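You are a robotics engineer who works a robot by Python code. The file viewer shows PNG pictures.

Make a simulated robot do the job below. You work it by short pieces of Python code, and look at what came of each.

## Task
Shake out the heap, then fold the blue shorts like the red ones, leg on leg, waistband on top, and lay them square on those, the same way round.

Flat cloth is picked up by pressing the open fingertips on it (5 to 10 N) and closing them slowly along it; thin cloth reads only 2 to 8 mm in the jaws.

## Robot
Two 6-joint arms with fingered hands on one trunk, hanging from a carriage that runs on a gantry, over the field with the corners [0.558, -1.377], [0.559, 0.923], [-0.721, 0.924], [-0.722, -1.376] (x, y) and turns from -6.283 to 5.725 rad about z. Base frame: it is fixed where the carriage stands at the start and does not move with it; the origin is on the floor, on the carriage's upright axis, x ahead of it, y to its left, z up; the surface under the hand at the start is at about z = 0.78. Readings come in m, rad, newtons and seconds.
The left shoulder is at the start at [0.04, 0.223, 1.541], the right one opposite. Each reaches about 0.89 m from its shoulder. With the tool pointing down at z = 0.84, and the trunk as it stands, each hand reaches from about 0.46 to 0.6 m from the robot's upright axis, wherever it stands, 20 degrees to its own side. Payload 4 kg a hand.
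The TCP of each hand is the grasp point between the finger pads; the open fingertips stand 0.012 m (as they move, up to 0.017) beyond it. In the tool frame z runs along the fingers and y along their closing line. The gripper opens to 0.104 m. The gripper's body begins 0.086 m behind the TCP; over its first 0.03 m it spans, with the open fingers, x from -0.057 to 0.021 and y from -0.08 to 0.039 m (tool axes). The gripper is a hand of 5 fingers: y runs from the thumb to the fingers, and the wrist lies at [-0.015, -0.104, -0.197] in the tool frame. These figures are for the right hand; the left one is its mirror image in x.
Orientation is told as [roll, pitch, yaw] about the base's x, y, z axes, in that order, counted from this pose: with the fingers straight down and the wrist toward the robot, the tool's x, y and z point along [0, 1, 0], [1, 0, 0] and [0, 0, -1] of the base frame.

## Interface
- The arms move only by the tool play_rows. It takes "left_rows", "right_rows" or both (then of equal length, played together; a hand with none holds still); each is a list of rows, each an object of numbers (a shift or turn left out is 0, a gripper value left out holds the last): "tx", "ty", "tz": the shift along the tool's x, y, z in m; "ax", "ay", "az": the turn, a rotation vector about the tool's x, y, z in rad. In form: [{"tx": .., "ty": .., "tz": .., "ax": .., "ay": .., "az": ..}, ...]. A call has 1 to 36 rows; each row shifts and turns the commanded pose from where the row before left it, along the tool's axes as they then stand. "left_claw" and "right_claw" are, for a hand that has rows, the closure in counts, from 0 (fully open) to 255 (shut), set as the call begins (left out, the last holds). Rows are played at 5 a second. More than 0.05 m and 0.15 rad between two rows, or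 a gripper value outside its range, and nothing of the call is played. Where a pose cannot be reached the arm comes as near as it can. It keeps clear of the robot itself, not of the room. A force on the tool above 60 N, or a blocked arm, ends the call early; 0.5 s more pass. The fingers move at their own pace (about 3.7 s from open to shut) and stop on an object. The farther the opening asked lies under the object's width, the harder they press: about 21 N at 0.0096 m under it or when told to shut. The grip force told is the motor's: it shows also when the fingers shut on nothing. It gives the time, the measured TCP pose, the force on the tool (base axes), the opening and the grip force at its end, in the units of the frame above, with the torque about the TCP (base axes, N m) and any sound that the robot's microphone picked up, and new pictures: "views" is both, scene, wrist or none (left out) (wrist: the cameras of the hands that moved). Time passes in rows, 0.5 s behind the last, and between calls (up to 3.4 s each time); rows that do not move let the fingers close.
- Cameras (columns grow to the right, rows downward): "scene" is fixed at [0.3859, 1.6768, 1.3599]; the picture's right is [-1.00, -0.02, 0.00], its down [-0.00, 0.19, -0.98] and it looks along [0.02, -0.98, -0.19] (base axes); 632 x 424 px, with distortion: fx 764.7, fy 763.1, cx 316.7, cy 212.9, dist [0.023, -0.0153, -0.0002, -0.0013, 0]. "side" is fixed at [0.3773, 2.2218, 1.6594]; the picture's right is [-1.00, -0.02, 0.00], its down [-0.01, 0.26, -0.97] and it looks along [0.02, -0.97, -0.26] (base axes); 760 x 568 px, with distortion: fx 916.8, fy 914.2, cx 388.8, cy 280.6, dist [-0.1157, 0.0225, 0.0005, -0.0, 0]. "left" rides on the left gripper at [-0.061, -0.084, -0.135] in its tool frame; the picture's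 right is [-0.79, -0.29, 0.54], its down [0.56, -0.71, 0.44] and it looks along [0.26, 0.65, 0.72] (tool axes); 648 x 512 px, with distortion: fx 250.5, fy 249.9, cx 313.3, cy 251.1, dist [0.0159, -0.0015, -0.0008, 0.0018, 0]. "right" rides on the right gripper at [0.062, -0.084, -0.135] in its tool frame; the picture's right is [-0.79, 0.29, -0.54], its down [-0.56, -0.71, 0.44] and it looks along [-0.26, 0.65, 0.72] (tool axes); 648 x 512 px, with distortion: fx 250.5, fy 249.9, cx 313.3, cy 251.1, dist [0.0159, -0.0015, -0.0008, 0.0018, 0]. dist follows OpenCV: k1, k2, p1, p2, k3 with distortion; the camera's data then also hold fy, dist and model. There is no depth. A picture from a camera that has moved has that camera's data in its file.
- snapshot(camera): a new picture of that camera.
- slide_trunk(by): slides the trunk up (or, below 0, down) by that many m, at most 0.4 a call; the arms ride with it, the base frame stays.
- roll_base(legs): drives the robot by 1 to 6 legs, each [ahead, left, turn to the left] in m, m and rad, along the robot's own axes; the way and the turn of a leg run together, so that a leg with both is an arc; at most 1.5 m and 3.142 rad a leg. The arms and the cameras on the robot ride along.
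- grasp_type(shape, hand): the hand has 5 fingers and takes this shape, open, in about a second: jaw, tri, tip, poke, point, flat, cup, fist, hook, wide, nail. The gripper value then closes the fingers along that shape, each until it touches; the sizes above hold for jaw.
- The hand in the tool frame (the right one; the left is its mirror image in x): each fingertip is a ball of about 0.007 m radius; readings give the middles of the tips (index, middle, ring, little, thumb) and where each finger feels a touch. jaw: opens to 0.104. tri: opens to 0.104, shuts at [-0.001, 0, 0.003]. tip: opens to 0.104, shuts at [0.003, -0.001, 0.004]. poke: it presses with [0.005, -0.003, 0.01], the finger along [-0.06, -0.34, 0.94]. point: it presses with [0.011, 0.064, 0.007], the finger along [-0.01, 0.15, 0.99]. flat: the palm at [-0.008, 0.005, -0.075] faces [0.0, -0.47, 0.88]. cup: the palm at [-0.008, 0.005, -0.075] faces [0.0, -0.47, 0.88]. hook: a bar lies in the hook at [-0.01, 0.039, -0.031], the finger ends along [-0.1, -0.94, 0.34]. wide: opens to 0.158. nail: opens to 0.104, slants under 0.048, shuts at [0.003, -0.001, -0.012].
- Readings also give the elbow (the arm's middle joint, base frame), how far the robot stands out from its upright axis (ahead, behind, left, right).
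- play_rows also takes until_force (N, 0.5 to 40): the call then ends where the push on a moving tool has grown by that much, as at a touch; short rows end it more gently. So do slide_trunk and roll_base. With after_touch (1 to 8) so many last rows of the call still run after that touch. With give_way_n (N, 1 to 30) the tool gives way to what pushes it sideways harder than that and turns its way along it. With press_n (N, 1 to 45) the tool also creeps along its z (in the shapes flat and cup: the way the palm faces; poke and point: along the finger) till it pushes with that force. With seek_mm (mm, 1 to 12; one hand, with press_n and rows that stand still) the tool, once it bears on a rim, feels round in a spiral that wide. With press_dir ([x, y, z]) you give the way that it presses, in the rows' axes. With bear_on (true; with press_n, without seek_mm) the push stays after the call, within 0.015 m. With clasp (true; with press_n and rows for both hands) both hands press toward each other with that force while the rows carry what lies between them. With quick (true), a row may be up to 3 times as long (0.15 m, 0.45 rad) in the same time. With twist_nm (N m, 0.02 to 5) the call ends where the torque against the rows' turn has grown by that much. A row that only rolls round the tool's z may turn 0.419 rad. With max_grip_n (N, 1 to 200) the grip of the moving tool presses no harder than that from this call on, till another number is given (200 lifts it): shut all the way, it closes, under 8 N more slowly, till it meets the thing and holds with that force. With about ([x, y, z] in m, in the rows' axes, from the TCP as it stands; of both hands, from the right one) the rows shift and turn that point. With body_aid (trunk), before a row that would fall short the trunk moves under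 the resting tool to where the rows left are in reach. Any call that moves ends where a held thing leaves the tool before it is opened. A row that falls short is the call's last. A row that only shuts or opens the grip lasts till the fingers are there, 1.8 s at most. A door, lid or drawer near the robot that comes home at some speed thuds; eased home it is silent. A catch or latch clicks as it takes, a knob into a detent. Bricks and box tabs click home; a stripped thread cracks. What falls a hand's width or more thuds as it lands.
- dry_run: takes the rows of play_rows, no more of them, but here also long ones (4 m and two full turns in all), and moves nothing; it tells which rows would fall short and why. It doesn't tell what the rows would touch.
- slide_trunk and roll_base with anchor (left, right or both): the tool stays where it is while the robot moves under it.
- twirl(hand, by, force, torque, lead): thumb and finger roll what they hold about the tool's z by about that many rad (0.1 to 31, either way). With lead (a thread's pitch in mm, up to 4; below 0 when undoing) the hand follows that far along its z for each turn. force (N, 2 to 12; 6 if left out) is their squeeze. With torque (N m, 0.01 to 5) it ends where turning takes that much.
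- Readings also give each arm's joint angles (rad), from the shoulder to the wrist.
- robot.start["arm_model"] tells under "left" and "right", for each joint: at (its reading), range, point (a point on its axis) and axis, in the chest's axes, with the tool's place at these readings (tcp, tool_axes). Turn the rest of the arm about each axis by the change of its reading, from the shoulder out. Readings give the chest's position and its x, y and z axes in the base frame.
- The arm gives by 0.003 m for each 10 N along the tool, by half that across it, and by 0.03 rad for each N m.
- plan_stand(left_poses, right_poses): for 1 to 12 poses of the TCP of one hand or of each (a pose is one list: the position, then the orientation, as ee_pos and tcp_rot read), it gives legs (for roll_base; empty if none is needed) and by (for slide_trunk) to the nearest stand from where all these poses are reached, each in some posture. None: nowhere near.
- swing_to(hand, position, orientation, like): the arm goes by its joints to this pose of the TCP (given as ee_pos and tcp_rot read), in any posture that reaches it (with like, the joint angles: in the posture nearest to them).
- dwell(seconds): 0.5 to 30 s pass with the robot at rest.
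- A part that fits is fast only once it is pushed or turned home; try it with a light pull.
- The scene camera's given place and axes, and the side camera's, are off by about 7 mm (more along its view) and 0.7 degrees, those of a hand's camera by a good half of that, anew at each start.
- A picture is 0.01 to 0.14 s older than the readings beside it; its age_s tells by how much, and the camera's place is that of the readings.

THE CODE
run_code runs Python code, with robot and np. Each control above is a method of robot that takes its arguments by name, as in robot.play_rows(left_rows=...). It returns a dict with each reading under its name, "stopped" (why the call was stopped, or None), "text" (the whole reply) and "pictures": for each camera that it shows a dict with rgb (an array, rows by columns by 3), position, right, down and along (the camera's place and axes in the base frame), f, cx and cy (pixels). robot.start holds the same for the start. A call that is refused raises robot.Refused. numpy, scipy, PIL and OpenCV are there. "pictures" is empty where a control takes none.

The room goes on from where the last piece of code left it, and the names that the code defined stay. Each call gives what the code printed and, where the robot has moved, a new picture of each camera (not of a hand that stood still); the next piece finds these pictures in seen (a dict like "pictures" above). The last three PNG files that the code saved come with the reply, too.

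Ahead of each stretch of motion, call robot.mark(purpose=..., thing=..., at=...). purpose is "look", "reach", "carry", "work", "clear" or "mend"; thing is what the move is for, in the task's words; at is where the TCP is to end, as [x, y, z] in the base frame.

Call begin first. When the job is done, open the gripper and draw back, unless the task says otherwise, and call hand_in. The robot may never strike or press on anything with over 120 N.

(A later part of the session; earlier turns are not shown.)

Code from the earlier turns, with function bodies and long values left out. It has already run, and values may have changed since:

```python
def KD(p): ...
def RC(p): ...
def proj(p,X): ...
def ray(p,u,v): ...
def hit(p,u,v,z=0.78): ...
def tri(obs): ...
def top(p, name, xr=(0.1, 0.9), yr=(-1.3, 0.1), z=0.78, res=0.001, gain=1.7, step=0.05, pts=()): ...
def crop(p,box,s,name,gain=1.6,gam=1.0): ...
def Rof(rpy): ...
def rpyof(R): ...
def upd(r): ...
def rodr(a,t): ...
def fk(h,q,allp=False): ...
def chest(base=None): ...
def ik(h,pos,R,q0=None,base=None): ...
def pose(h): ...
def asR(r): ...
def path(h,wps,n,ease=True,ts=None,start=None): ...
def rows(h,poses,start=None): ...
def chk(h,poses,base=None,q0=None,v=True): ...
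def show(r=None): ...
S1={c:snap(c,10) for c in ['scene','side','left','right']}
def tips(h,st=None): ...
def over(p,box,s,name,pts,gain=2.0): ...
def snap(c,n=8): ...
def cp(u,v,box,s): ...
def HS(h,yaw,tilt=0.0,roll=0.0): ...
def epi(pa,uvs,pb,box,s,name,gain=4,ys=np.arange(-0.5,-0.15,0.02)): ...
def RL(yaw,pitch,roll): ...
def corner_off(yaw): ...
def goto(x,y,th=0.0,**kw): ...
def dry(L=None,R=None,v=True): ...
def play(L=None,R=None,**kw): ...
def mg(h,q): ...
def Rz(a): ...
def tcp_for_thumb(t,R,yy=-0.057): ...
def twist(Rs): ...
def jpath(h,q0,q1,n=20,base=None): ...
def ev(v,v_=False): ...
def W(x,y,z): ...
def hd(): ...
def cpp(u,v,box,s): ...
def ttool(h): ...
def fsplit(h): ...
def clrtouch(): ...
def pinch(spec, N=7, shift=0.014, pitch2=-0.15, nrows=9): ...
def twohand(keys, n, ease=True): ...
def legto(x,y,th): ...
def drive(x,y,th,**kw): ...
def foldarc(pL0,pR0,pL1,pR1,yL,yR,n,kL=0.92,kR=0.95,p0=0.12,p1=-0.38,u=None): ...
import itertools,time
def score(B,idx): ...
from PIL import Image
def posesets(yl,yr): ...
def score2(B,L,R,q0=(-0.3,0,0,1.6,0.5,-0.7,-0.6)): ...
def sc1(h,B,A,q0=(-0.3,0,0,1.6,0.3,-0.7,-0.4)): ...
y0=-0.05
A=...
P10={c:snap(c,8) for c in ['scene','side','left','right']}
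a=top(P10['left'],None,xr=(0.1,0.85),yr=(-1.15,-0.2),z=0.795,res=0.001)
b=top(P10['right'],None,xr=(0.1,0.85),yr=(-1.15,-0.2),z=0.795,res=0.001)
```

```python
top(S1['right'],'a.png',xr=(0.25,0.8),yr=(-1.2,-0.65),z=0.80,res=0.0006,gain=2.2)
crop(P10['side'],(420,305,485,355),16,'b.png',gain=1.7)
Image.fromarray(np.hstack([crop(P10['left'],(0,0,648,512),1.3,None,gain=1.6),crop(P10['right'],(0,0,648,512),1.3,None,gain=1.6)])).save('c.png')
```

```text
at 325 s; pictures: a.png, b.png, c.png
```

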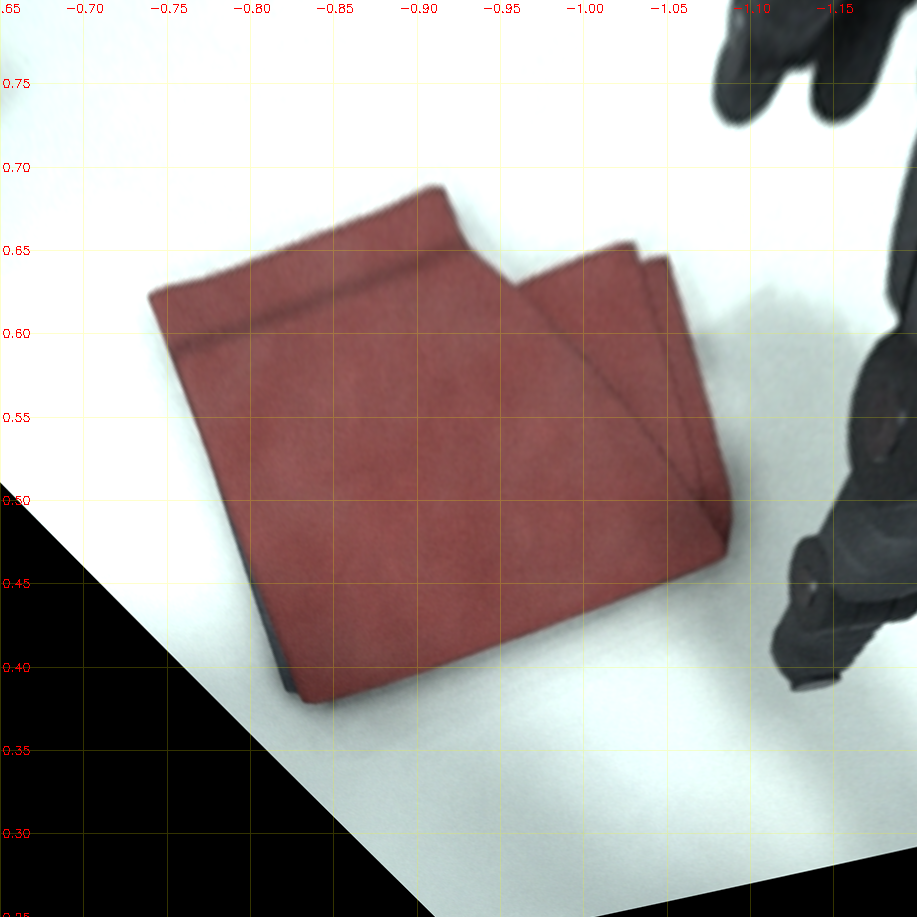

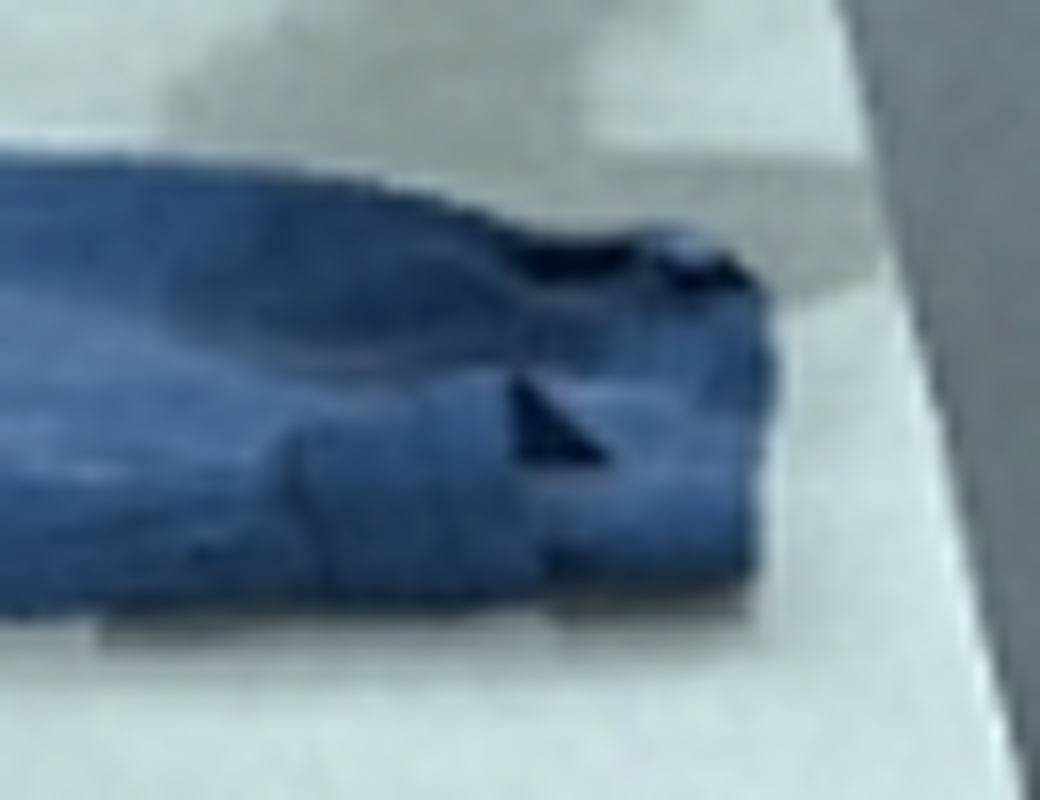

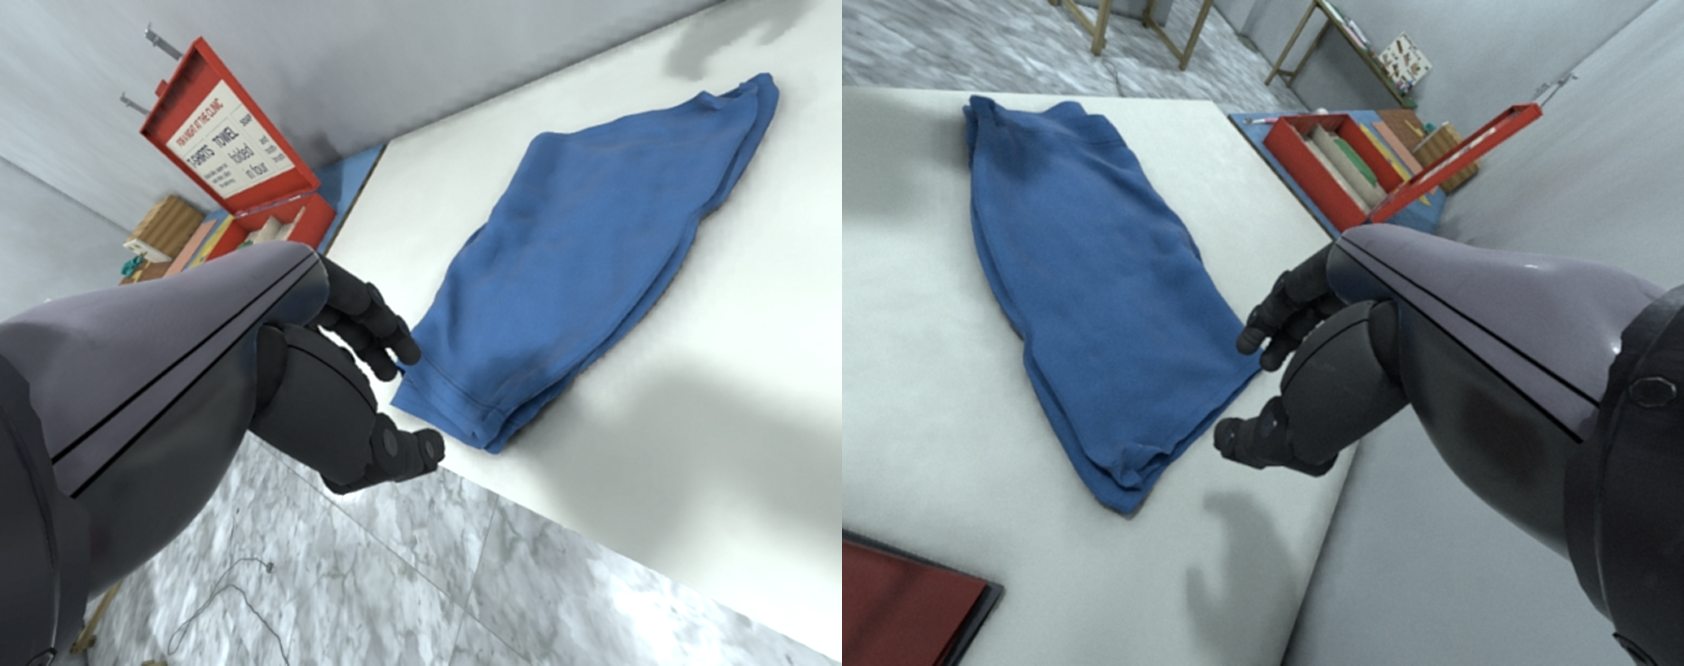

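```python
yw=-0.04
A1=[((0.222,-0.44,0.86),RL(yw,-0.04,0)),((0.222,-0.44,0.797),RL(yw,-0.04,0)),((0.245,-0.44,0.797),RL(yw,-0.15,0)),((0.275,-0.442,0.90),RL(yw,0.0,0)),((0.345,-0.445,0.98),RL(yw,0.15,0))]
def B1(dx): return [((0.345+dx,-0.455,0.98),RL(yw,0.15,0)),((0.62,-0.457,0.90),RL(yw,0.45,0)),((0.655,-0.458,0.825),RL(yw,0.65,0)),((0.70,-0.46,0.845),RL(yw,0.65,0)),((0.71,-0.46,0.90),RL(yw,0.4,0))]
for zc in (1.46,1.40,1.35):
  for by in (-0.66,-0.70,-0.74):
    print('zc',zc,'by',by,'A',[(xa,round(sc1('left',[xa,by,yw,zc],A1)[0],2)) for xa in (-0.2,-0.15,-0.1,-0.05,0.0)],'B',[(xb,round(sc1('left',[xb,by-0.01,yw,zc],B1(0.22))[0],2)) for xb in (0.1,0.15,0.2,0.25)])
```

```text
zc 1.46 by -0.66 A [(-0.2, np.float64(0.09)), (-0.15, np.float64(0.07)), (-0.1, np.float64(0.05)), (-0.05, np.float64(0.01)), (0.0, np.float64(-0.03))] B [(0.1, np.float64(-1.04)), (0.15, np.float64(-1.01)), (0.2, np.float64(-0.01)), (0.25, np.float64(-0.06))]
zc 1.46 by -0.7 A [(-0.2, np.float64(0.2)), (-0.15, np.float64(0.2)), (-0.1, np.float64(0.2)), (-0.05, np.float64(0.19)), (0.0, np.float64(0.18))] B [(0.1, np.float64(-1.04)), (0.15, np.float64(-1.01)), (0.2, np.float64(0.18)), (0.25, np.float64(0.17))]
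zc 1.46 by -0.74 A [(-0.2, np.float64(0.3)), (-0.15, np.float64(0.3)), (-0.1, np.float64(0.3)), (-0.05, np.float64(0.3)), (0.0, np.float64(0.3))] B [(0.1, np.float64(-1.04)), (0.15, np.float64(-1.01)), (0.2, np.float64(0.28)), (0.25, np.float64(0.24))]
zc 1.4 by -0.66 A [(-0.2, np.float64(0.07)), (-0.15, np.float64(0.04)), (-0.1, np.float64(0.01)), (-0.05, np.float64(-0.02)), (0.0, np.float64(-0.08))] B [(0.1, np.float64(-1.01)), (0.15, np.float64(-0.0)), (0.2, np.float64(-0.06)), (0.25, np.float64(-0.12))]
zc 1.4 by -0.7 A [(-0.2, np.float64(0.21)), (-0.15, np.float64(0.2)), (-0.1, np.float64(0.2)), (-0.05, np.float64(0.19)), (0.0, np.float64(0.15))] B [(0.1, np.float64(-1.02)), (0.15, np.float64(0.19)), (0.2, np.float64(0.18)), (0.25, np.float64(0.07))]
zc 1.4 by -0.74 A [(-0.2, np.float64(0.32)), (-0.15, np.float64(0.33)), (-0.1, np.float64(0.33)), (-0.05, np.float64(0.27)), (0.0, np.float64(0.14))] B [(0.1, np.float64(-1.02)), (0.15, np.float64(0.24)), (0.2, np.float64(0.19)), (0.25, np.float64(0.07))]
zc 1.35 by -0.66 A [(-0.2, np.float64(0.05)), (-0.15, np.float64(0.01)), (-0.1, np.float64(-0.02)), (-0.05, np.float64(-0.07)), (0.0, np.float64(-0.13))] B [(0.1, np.float64(0.04)), (0.15, np.float64(-0.03)), (0.2, np.float64(-0.1)), (0.25, np.float64(-0.18))]
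zc 1.35 by -0.7 A [(-0.2, np.float64(0.21)), (-0.15, np.float64(0.21)), (-0.1, np.float64(0.2)), (-0.05, np.float64(0.15)), (0.0, np.float64(0.04))] B [(0.1, np.float64(0.07)), (0.15, np.float64(0.2)), (0.2, np.float64(0.09)), (0.25, np.float64(-1.01))]
zc 1.35 by -0.74 A [(-0.2, np.float64(0.34)), (-0.15, np.float64(0.28)), (-0.1, np.float64(0.26)), (-0.05, np.float64(0.16)), (0.0, np.float64(0.02))] B [(0.1, np.float64(-0.01)), (0.15, np.float64(0.22)), (0.2, np.float64(0.07)), (0.25, np.float64(-1.02))]
at 325 s; pictures: none, as the robot has not moved
```

```python
robot.mark(purpose='reach',thing='waistband of the blue shorts',at=[0.222,-0.44,0.797])
print(legto(-0.04,-0.73,-0.04))
r=drive(-0.04,-0.73,-0.04)
P11={c:snap(c,8) for c in ['left','right']}
top(P11['left'],'a.png',xr=(0.1,0.85),yr=(-1.15,-0.2),z=0.795,res=0.001)
top(P11['right'],'b.png',xr=(0.1,0.85),yr=(-1.15,-0.2),z=0.795,res=0.001)
```

```text
[np.float64(-0.17223255823914135), np.float64(0.4194147751881187), -1.373]
left [0.3444, -0.5327, 0.99] [0.003, -0.054, -0.576] F [0.2, 0.6, -0.4] gap 0.036 grip 0.1
right [0.3379, -0.9717, 0.9899] [-0.004, -0.033, 0.522] F [-0.1, -0.3, -0.3] gap 0.0382 grip 0.1
t 329.1 base [-0.0372, -0.7294, -0.046] chest [-0.0381, -0.7319, 1.4606] stopped None
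at 329 s; pictures: scene, right, left, side, a.png, b.png
```

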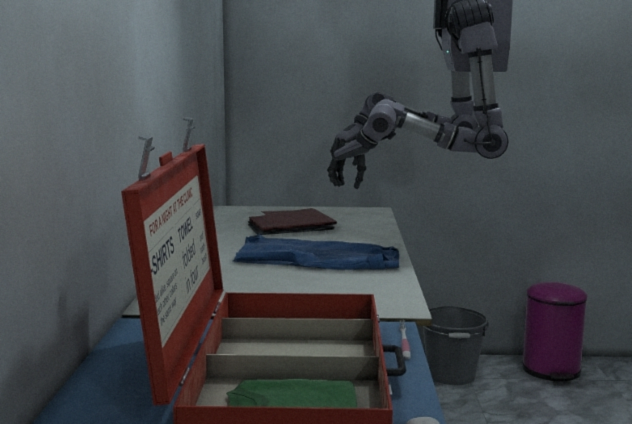

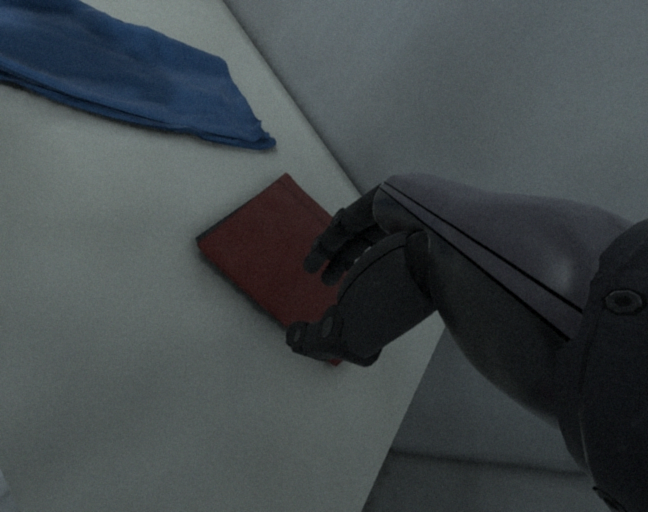

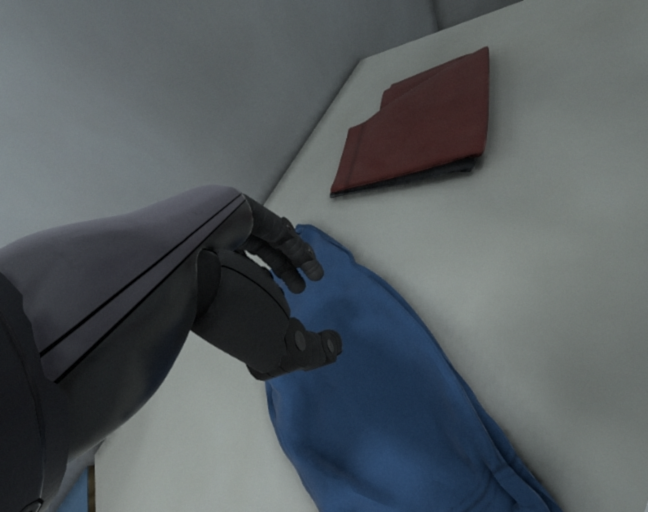

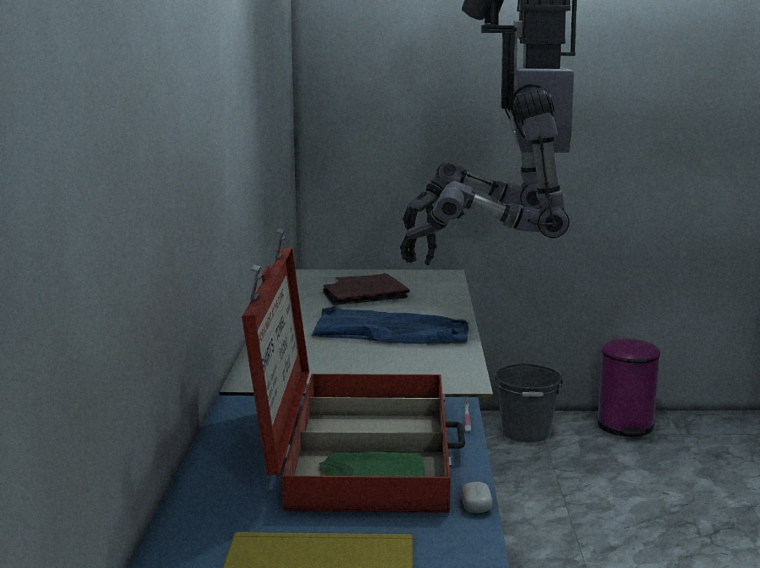

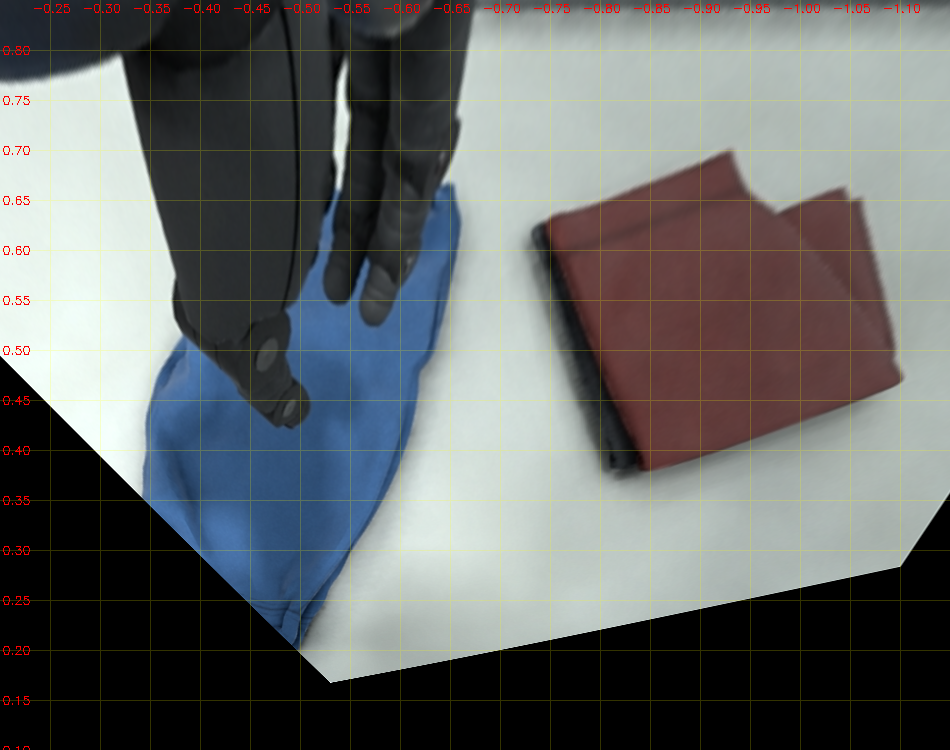

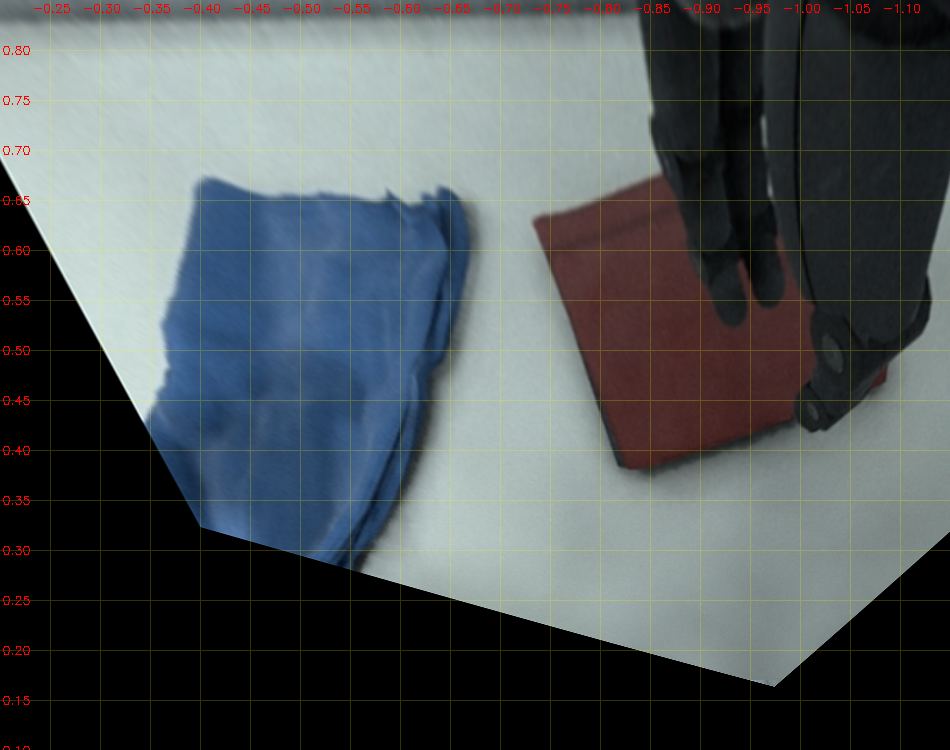

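```python
PL=path('left',[((0.255,-0.465,0.93),RL(-0.2,-0.04,0)),((0.222,-0.44,0.84),RL(yw,-0.04,0))],12)
chk('left',PL)
if dry(PL):
    r=play(PL,left_claw=100)
    fsplit('left')
    P12={c:snap(c,8) for c in ['left','side']}
    top(P12['left'],'a.png',xr=(0.14,0.40),yr=(-0.6,-0.3),z=0.79,res=0.0003,step=0.02,pts=tips('left'))
    crop(P12['side'],(400,270,500,360),10,'b.png',gain=1.7)
```

```text
left maxerr 0.0000 minmargin 0.26 maxdq 0.09 qend [-0.66  0.11  0.    1.85  0.05 -0.51  0.07]
DRY ok
left [0.2222, -0.4398, 0.8398] [-0.005, -0.038, -0.045] F [0.1, 0.1, -0.3] gap 0.0633 grip 0.0
right [0.3379, -0.9714, 0.9899] [-0.004, -0.033, 0.522] F [-0.2, -0.2, -0.4] gap 0.0382 grip 0.0
t 332.1 base [-0.0373, -0.7292, -0.046] chest [-0.0381, -0.7316, 1.4606] stopped None
left F [ 0.1  0.1 -0.3] T [-0.02 -0.03  0.  ] Ttool [-0.031 -0.019 -0.001] touch None tips [[0.261, -0.4506, 0.837], [0.2609, -0.4324, 0.8369], [0.2623, -0.4136, 0.8398], [0.2633, -0.3907, 0.8529], [0.1828, -0.4376, 0.8349]]
at 332 s; pictures: scene, left, side, a.png, b.png
```

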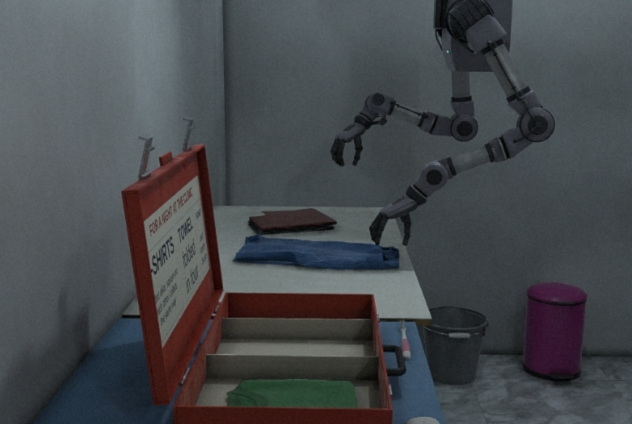

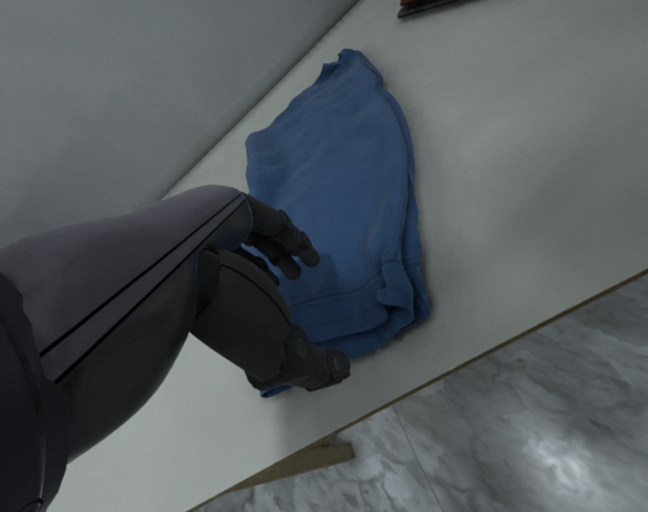

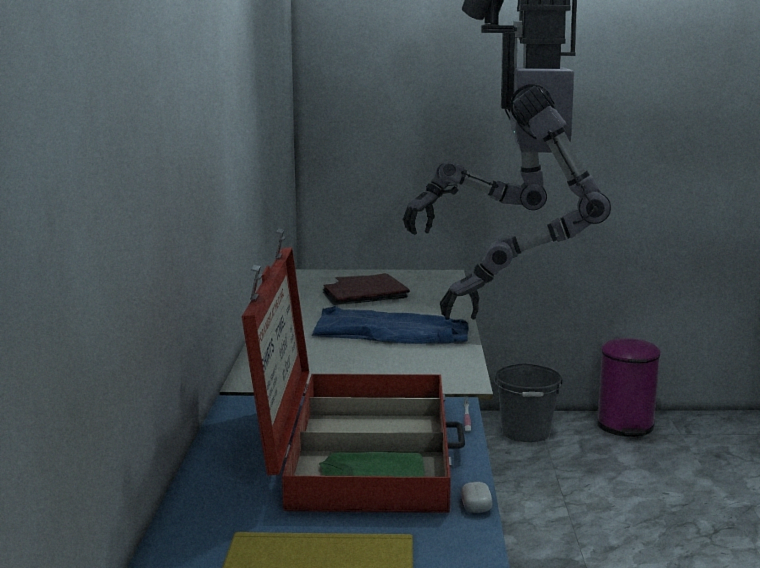

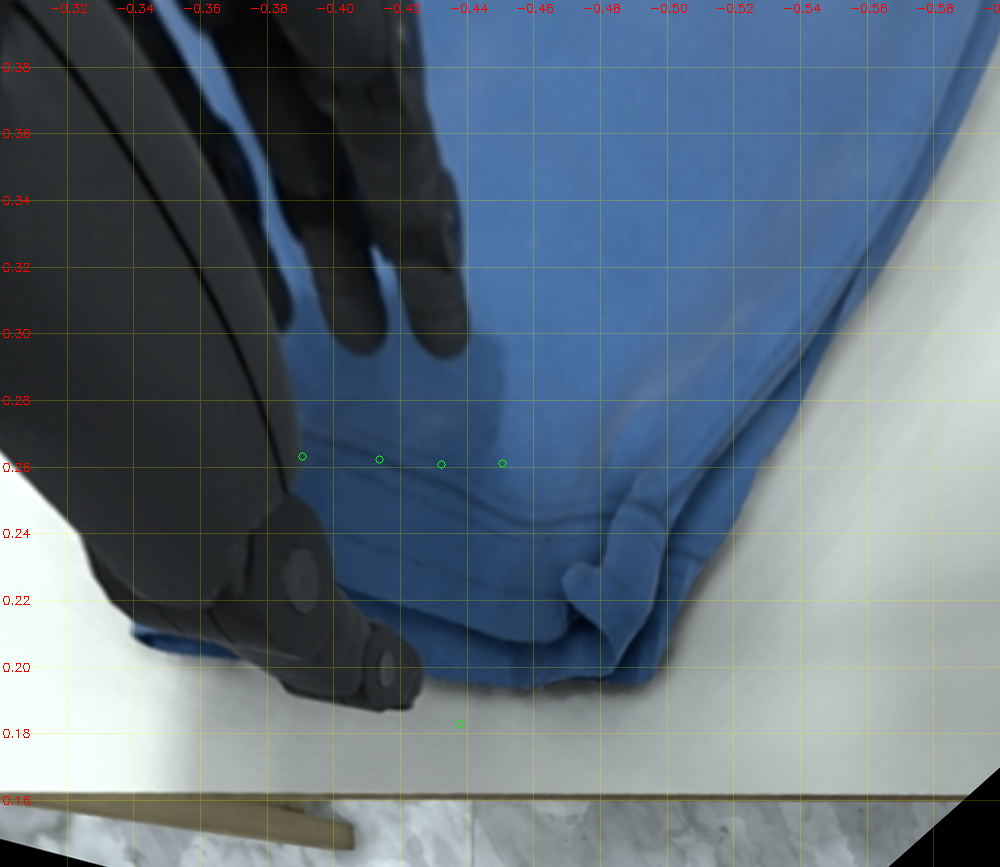

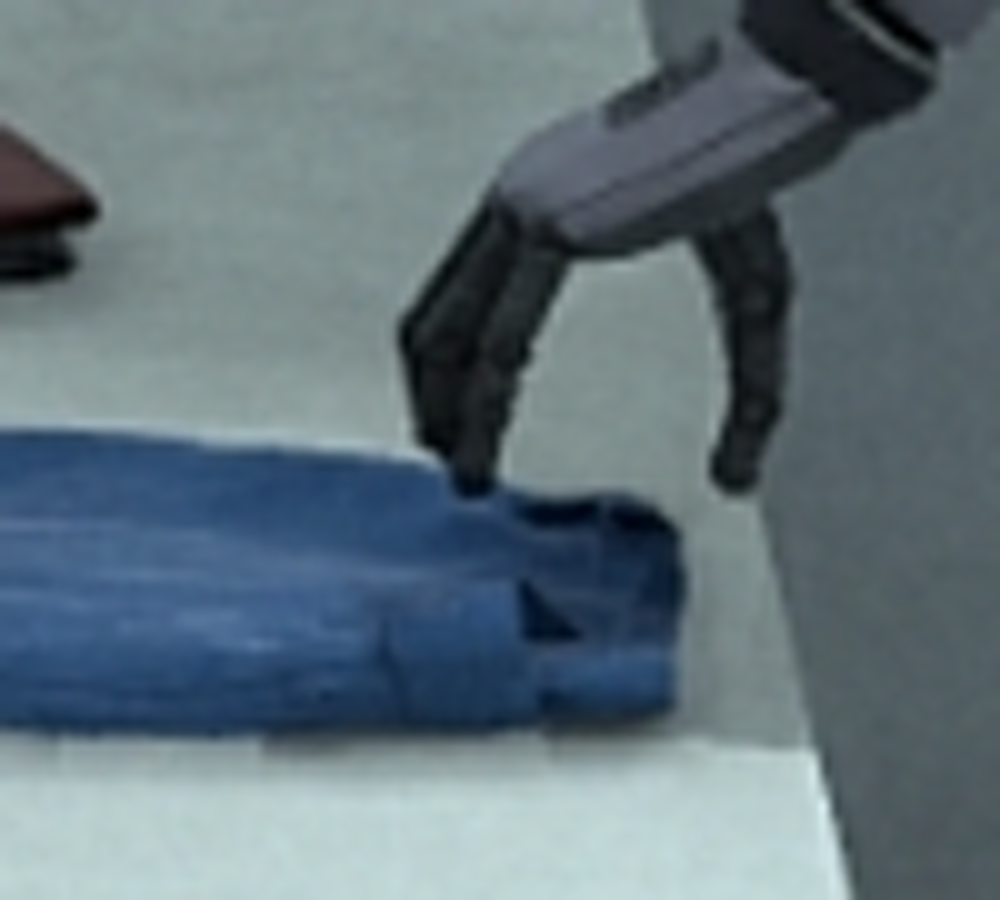

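```python
PL=path('left',[((0.2215,-0.44,0.806),RL(yw,-0.06,0)),((0.2215,-0.44,0.7975),RL(yw,-0.06,0))],5,ts=[0,0.7,1])
clrtouch();r=play(PL[:4]);fsplit('left')
a=path('left',[((0.2215,-0.44,0.7965),RL(yw,-0.06,0))],2)
clrtouch();r=play(a+[a[-1]]*4,press_n=7);fsplit('left')
P13={c:snap(c,8) for c in ['left','side']}
crop(P13['left'],(200,170,480,440),3.5,'a.png',gain=2.2)
crop(P13['side'],(400,270,500,360),10,'b.png',gain=1.7)
```

```text
left [0.2216, -0.4397, 0.8019] [0.002, -0.059, -0.038] F [0.2, 0.1, -0.2] gap 0.0633 grip 0.0
right [0.3379, -0.9715, 0.99] [-0.004, -0.033, 0.522] F [0.0, -0.3, -0.4] gap 0.0382 grip 0.1
t 333.3 base [-0.0373, -0.7292, -0.046] chest [-0.0381, -0.7316, 1.4607] stopped None
left F [ 0.2  0.1 -0.2] T [-0.01 -0.01  0.  ] Ttool [-0.01  -0.01  -0.001] touch None tips [[0.2605, -0.4502, 0.7999], [0.2603, -0.432, 0.7999], [0.2615, -0.4132, 0.803], [0.262, -0.3904, 0.8162], [0.1823, -0.4378, 0.7962]]
left [0.2226, -0.4395, 0.794] [0.002, -0.061, -0.037] F [-0.8, -0.6, 5.9] gap 0.0635 grip 0.0
right [0.3378, -0.9713, 0.9897] [-0.002, -0.033, 0.522] F [0.0, -0.3, -0.6] gap 0.0382 grip 0.1
t 334.7 base [-0.0373, -0.7292, -0.046] chest [-0.0381, -0.7315, 1.4606] stopped None
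left F [-0.8 -0.6  5.9] T [0.04 0.17 0.05] Ttool [ 0.171  0.037 -0.048] touch [None, None, None, None, [-0.004, -0.045, 0.0113]] tips [[0.2615, -0.4499, 0.7921], [0.2623, -0.431, 0.7938], [0.2625, -0.413, 0.7951], [0.2629, -0.3902, 0.8084], [0.1815, -0.4383, 0.7899]]
at 335 s; pictures: scene, left, side, a.png, b.png
```

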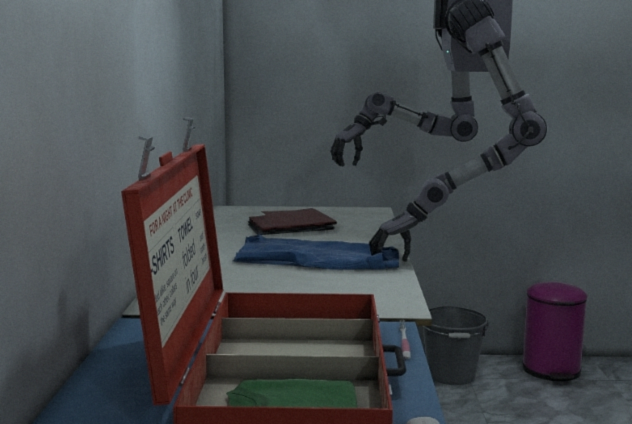

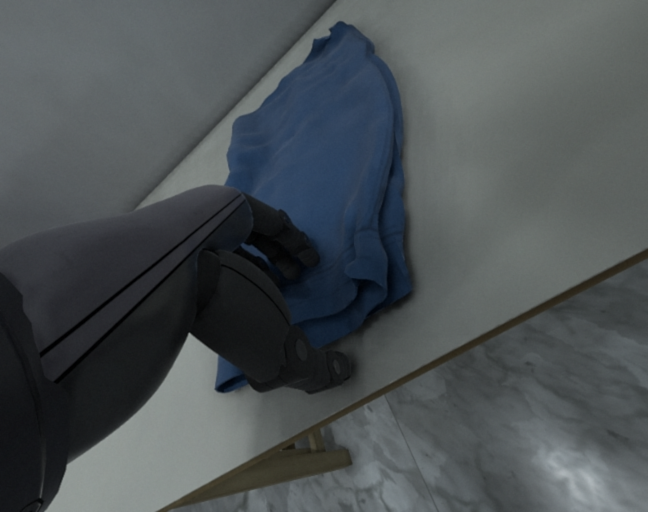

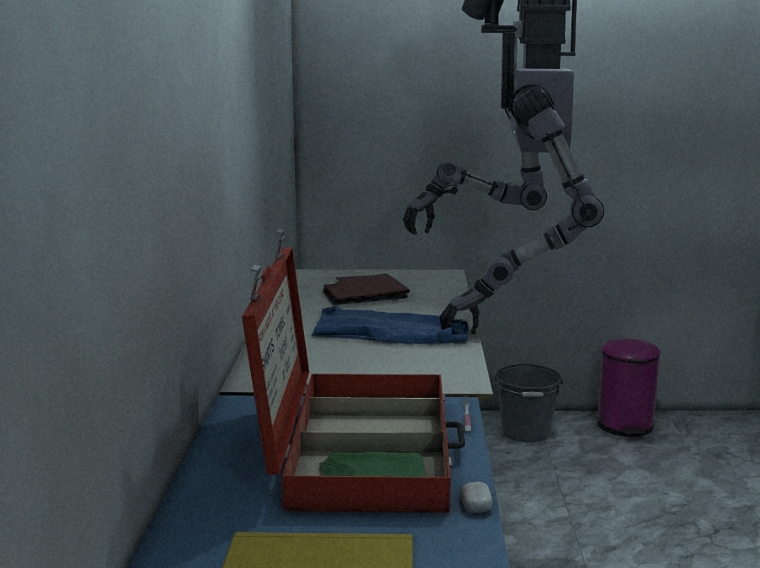

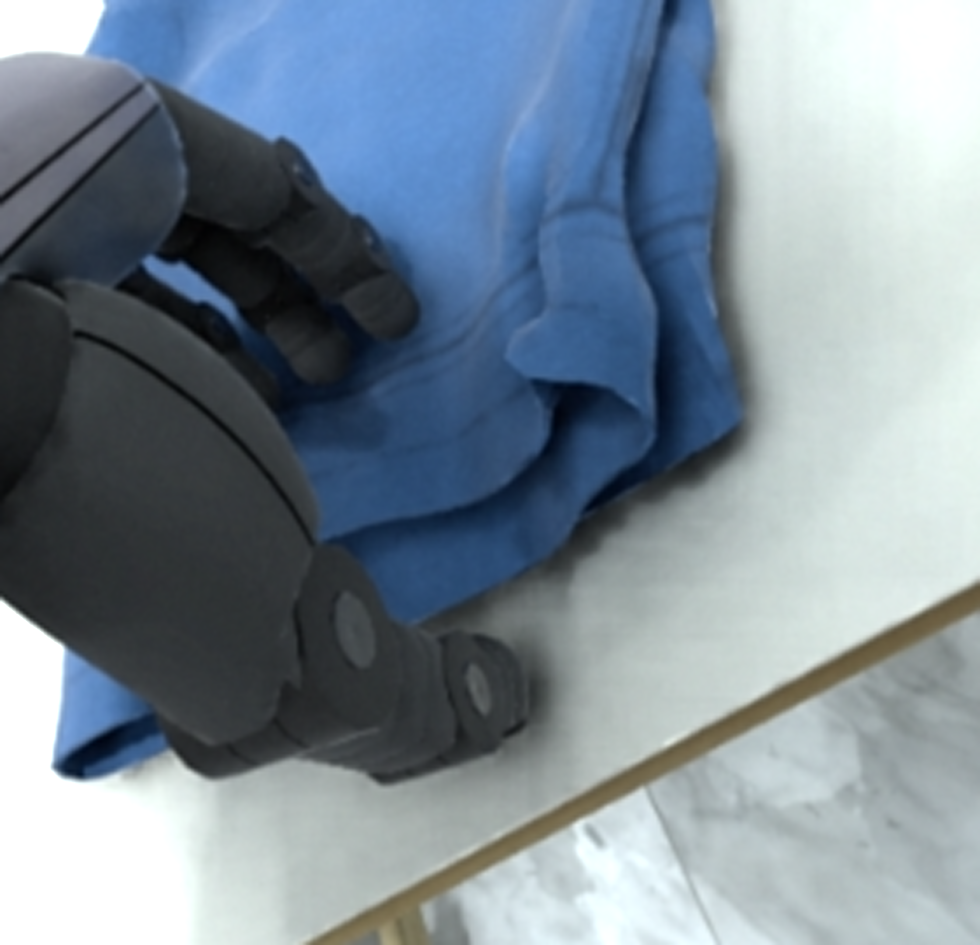

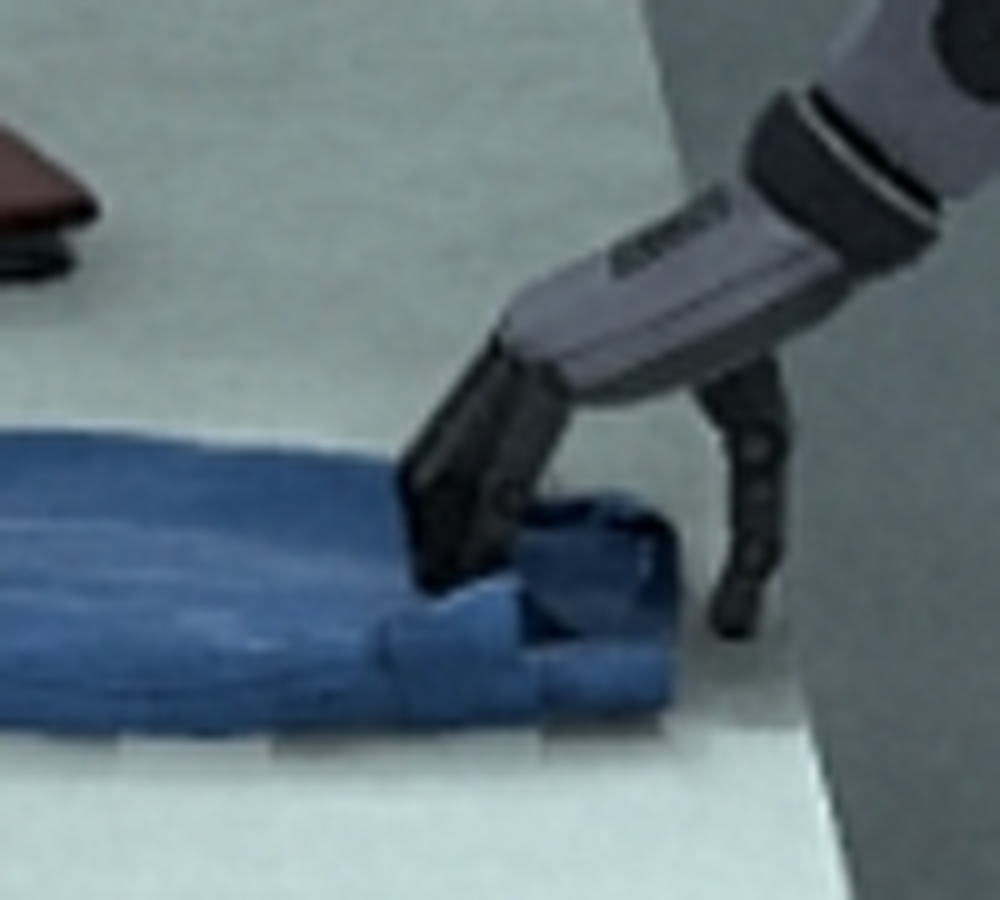

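```python
show();fsplit('left')
p=snap('left',4)
print(p['position'],P13['left']['position'])
crop(p,(200,170,480,440),3,'a.png',gain=2.2)
```

```text
left [0.2226, -0.4395, 0.794] [0.002, -0.061, -0.037] F [-0.8, -0.6, 5.9] gap 0.0635 grip 0.0
right [0.3378, -0.9713, 0.9897] [-0.002, -0.033, 0.522] F [0.0, -0.3, -0.6] gap 0.0382 grip 0.1
t 334.7 base [-0.0373, -0.7292, -0.046] chest [-0.0381, -0.7315, 1.4606] stopped None
left F [-0.8 -0.6  5.9] T [0.04 0.17 0.05] Ttool [ 0.171  0.037 -0.048] touch [None, None, None, None, [-0.004, -0.045, 0.0113]] tips [[0.2615, -0.4499, 0.7921], [0.2623, -0.431, 0.7938], [0.2625, -0.413, 0.7951], [0.2629, -0.3902, 0.8084], [0.1815, -0.4383, 0.7899]]
[ 0.128 -0.497  0.924] [ 0.128 -0.497  0.924]
at 335 s; pictures: a.png
```

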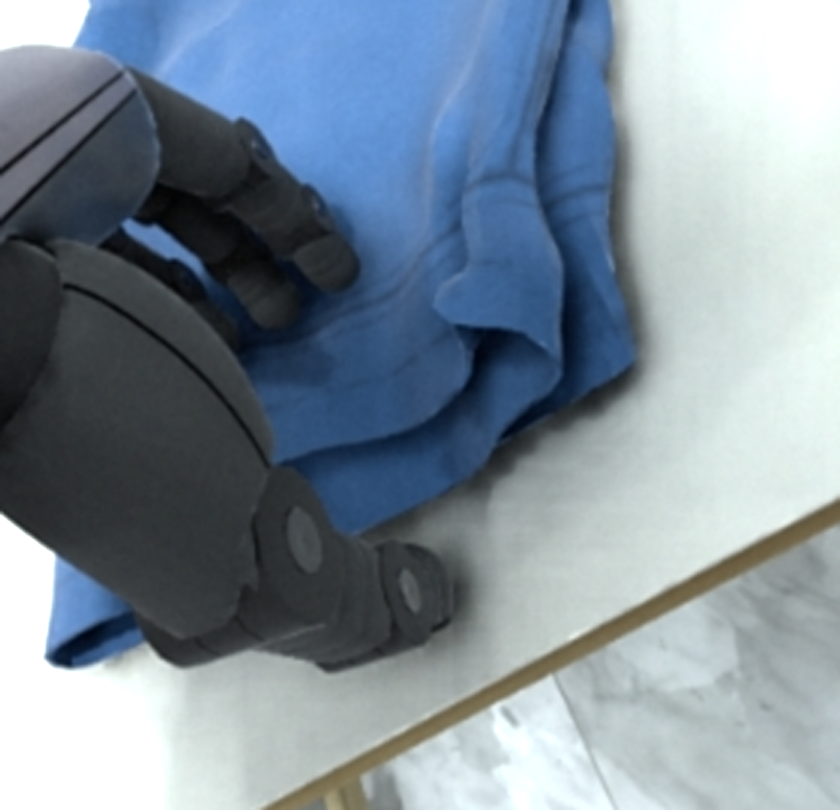

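```python
p,R=pose('left');d=np.array([np.cos(yw),np.sin(yw),0])
a=path('left',[(p+d*0.019,RL(yw,-0.15,0))],11,ease=False)
clrtouch();r=play(a+[a[-1]]*3,press_n=6,left_claw=255);fsplit('left')
P14={c:snap(c,8) for c in ['left','side']}
crop(P14['left'],(180,170,460,440),3.5,'a.png',gain=2.2)
crop(P14['side'],(400,270,500,360),10,'b.png',gain=1.7)
```

```text
left [0.2413, -0.4402, 0.7972] [0.007, -0.155, -0.04] F [-0.6, -0.3, 6.7] gap 0.0 grip 21.0
right [0.3381, -0.9712, 0.99] [-0.004, -0.033, 0.522] F [-0.2, -0.4, -0.6] gap 0.0382 grip 0.0
t 338.0 base [-0.0373, -0.7292, -0.046] chest [-0.038, -0.7315, 1.4607] stopped None
left F [-0.6 -0.3  6.7] T [-0.01 -0.05  0.03] Ttool [-0.05  -0.003 -0.031] touch None tips [[0.2416, -0.4454, 0.7943], [0.2457, -0.43, 0.7934], [0.2421, -0.4149, 0.7975], [0.2412, -0.3967, 0.8094], [0.2266, -0.439, 0.7915]]
at 338 s; pictures: scene, left, side, a.png, b.png
```

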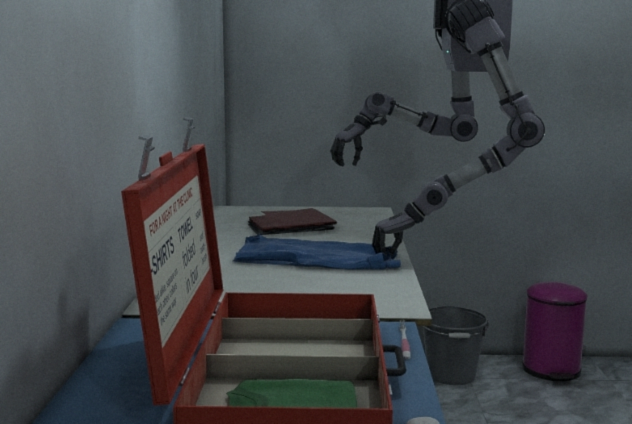

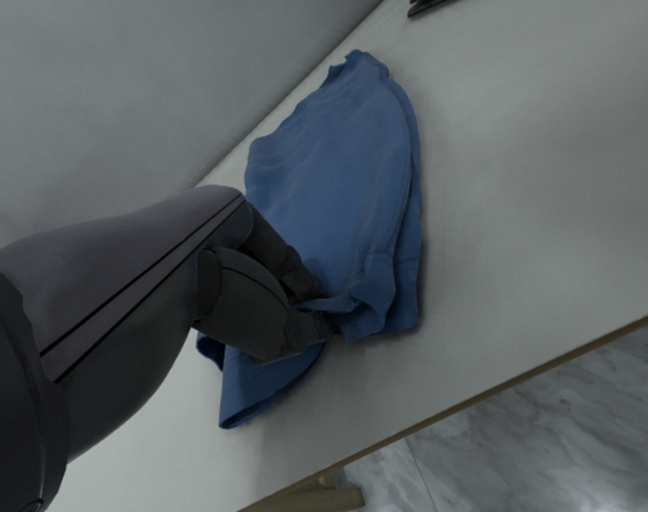

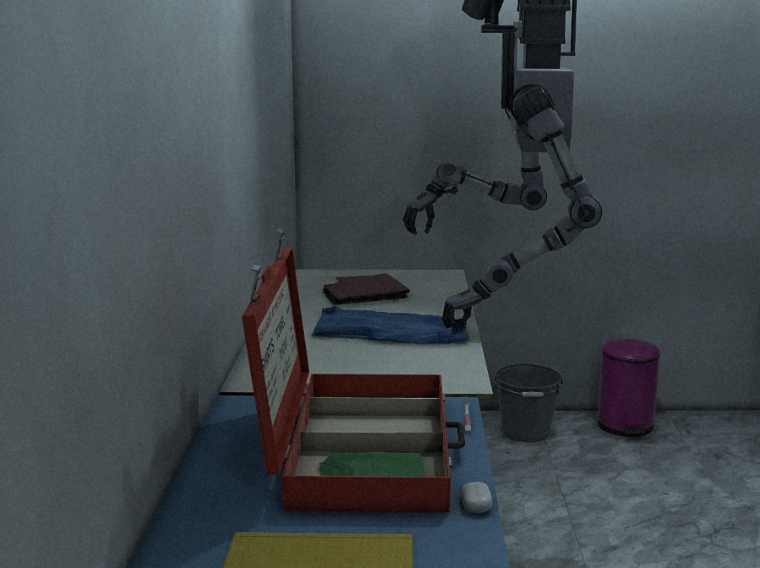

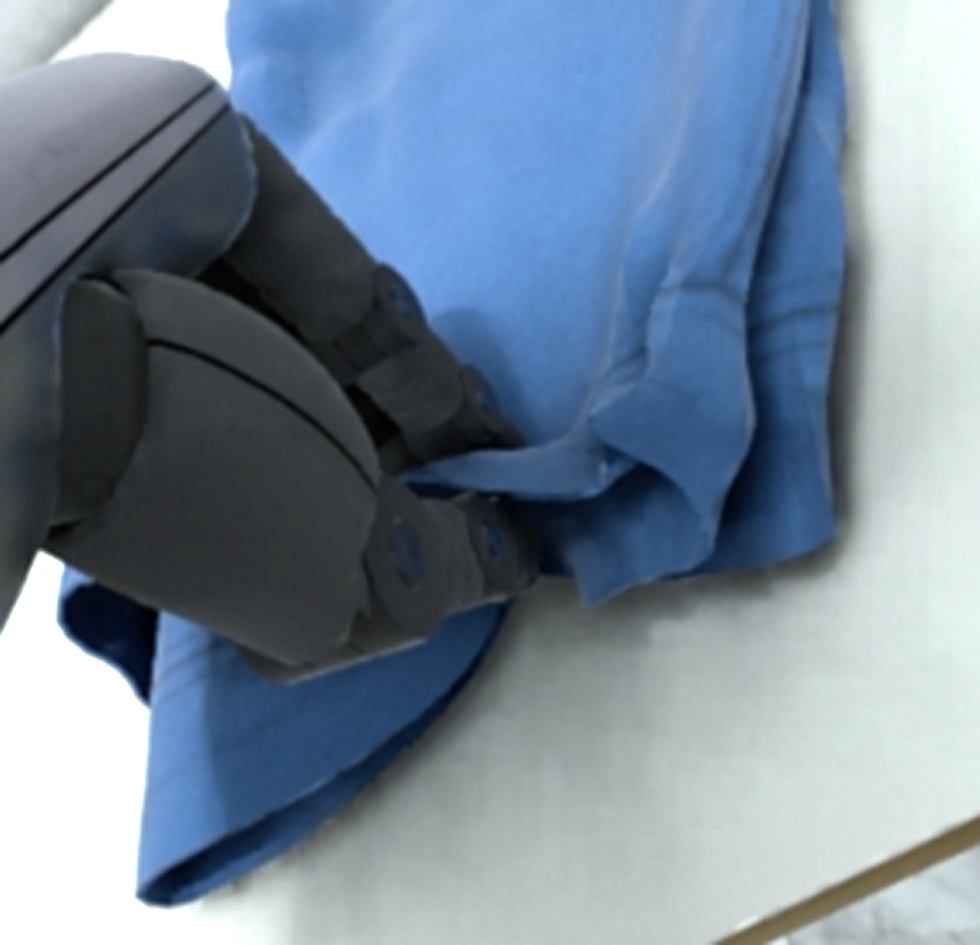

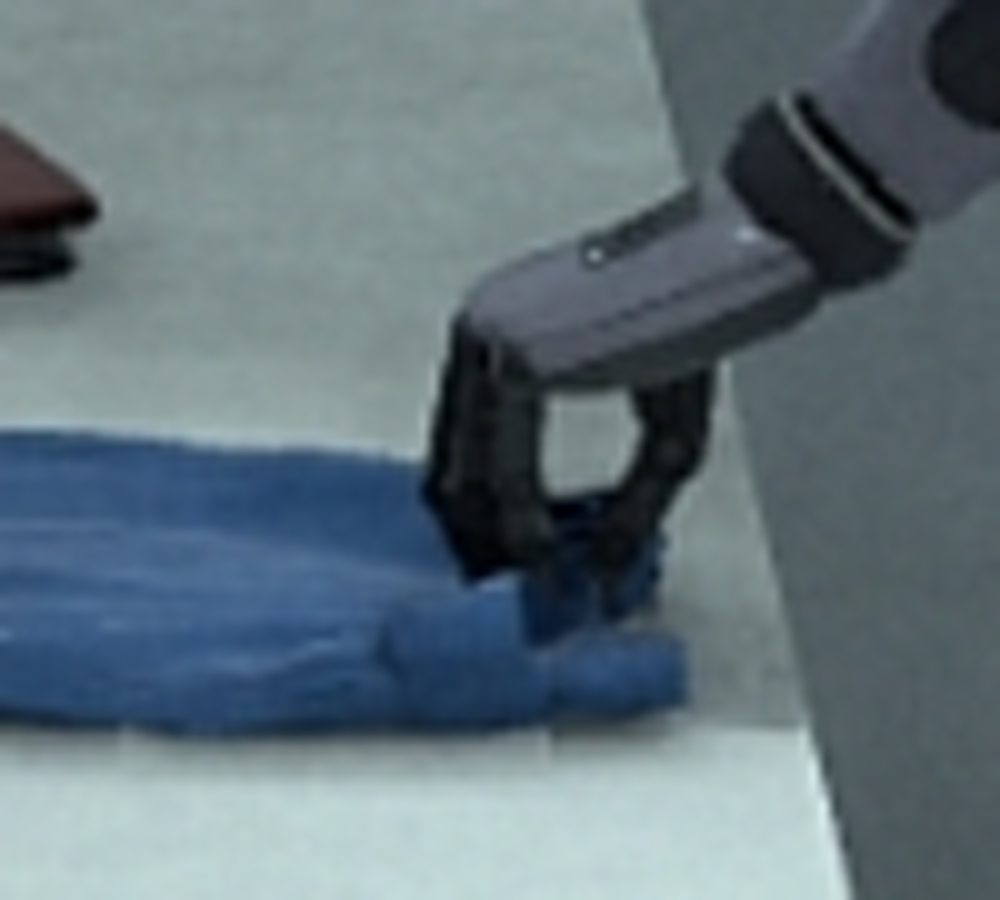

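```python
robot.mark(purpose='work',thing='blue shorts: fold the waistband over onto the legs',at=[0.655,-0.457,0.825])
PL=path('left',[((0.246,-0.4405,0.835),RL(yw,-0.10,0)),((0.272,-0.442,0.90),RL(yw,0.0,0))],10)
chk('left',PL)
r=play(PL)
P15={c:snap(c,8) for c in ['left','side','right']}
crop(P15['left'],(120,120,520,512),2.5,'a.png',gain=2.2)
crop(P15['side'],(360,250,500,360),8,'b.png',gain=1.7)
```

```text
left maxerr 0.0000 minmargin 0.48 maxdq 0.07 qend [-0.56  0.14  0.    2.03  0.06 -0.82  0.09]
left [0.2712, -0.4423, 0.8971] [-0.011, 0.002, -0.042] F [0.3, 0.0, -1.3] gap 0.0 grip 21.4
right [0.3378, -0.9715, 0.99] [-0.004, -0.033, 0.522] F [0.0, -0.4, -0.7] gap 0.0382 grip 0.0
t 340.6 base [-0.0373, -0.7292, -0.046] chest [-0.0382, -0.7317, 1.4606] stopped None
at 342 s; pictures: scene, left, side, a.png, b.png
```

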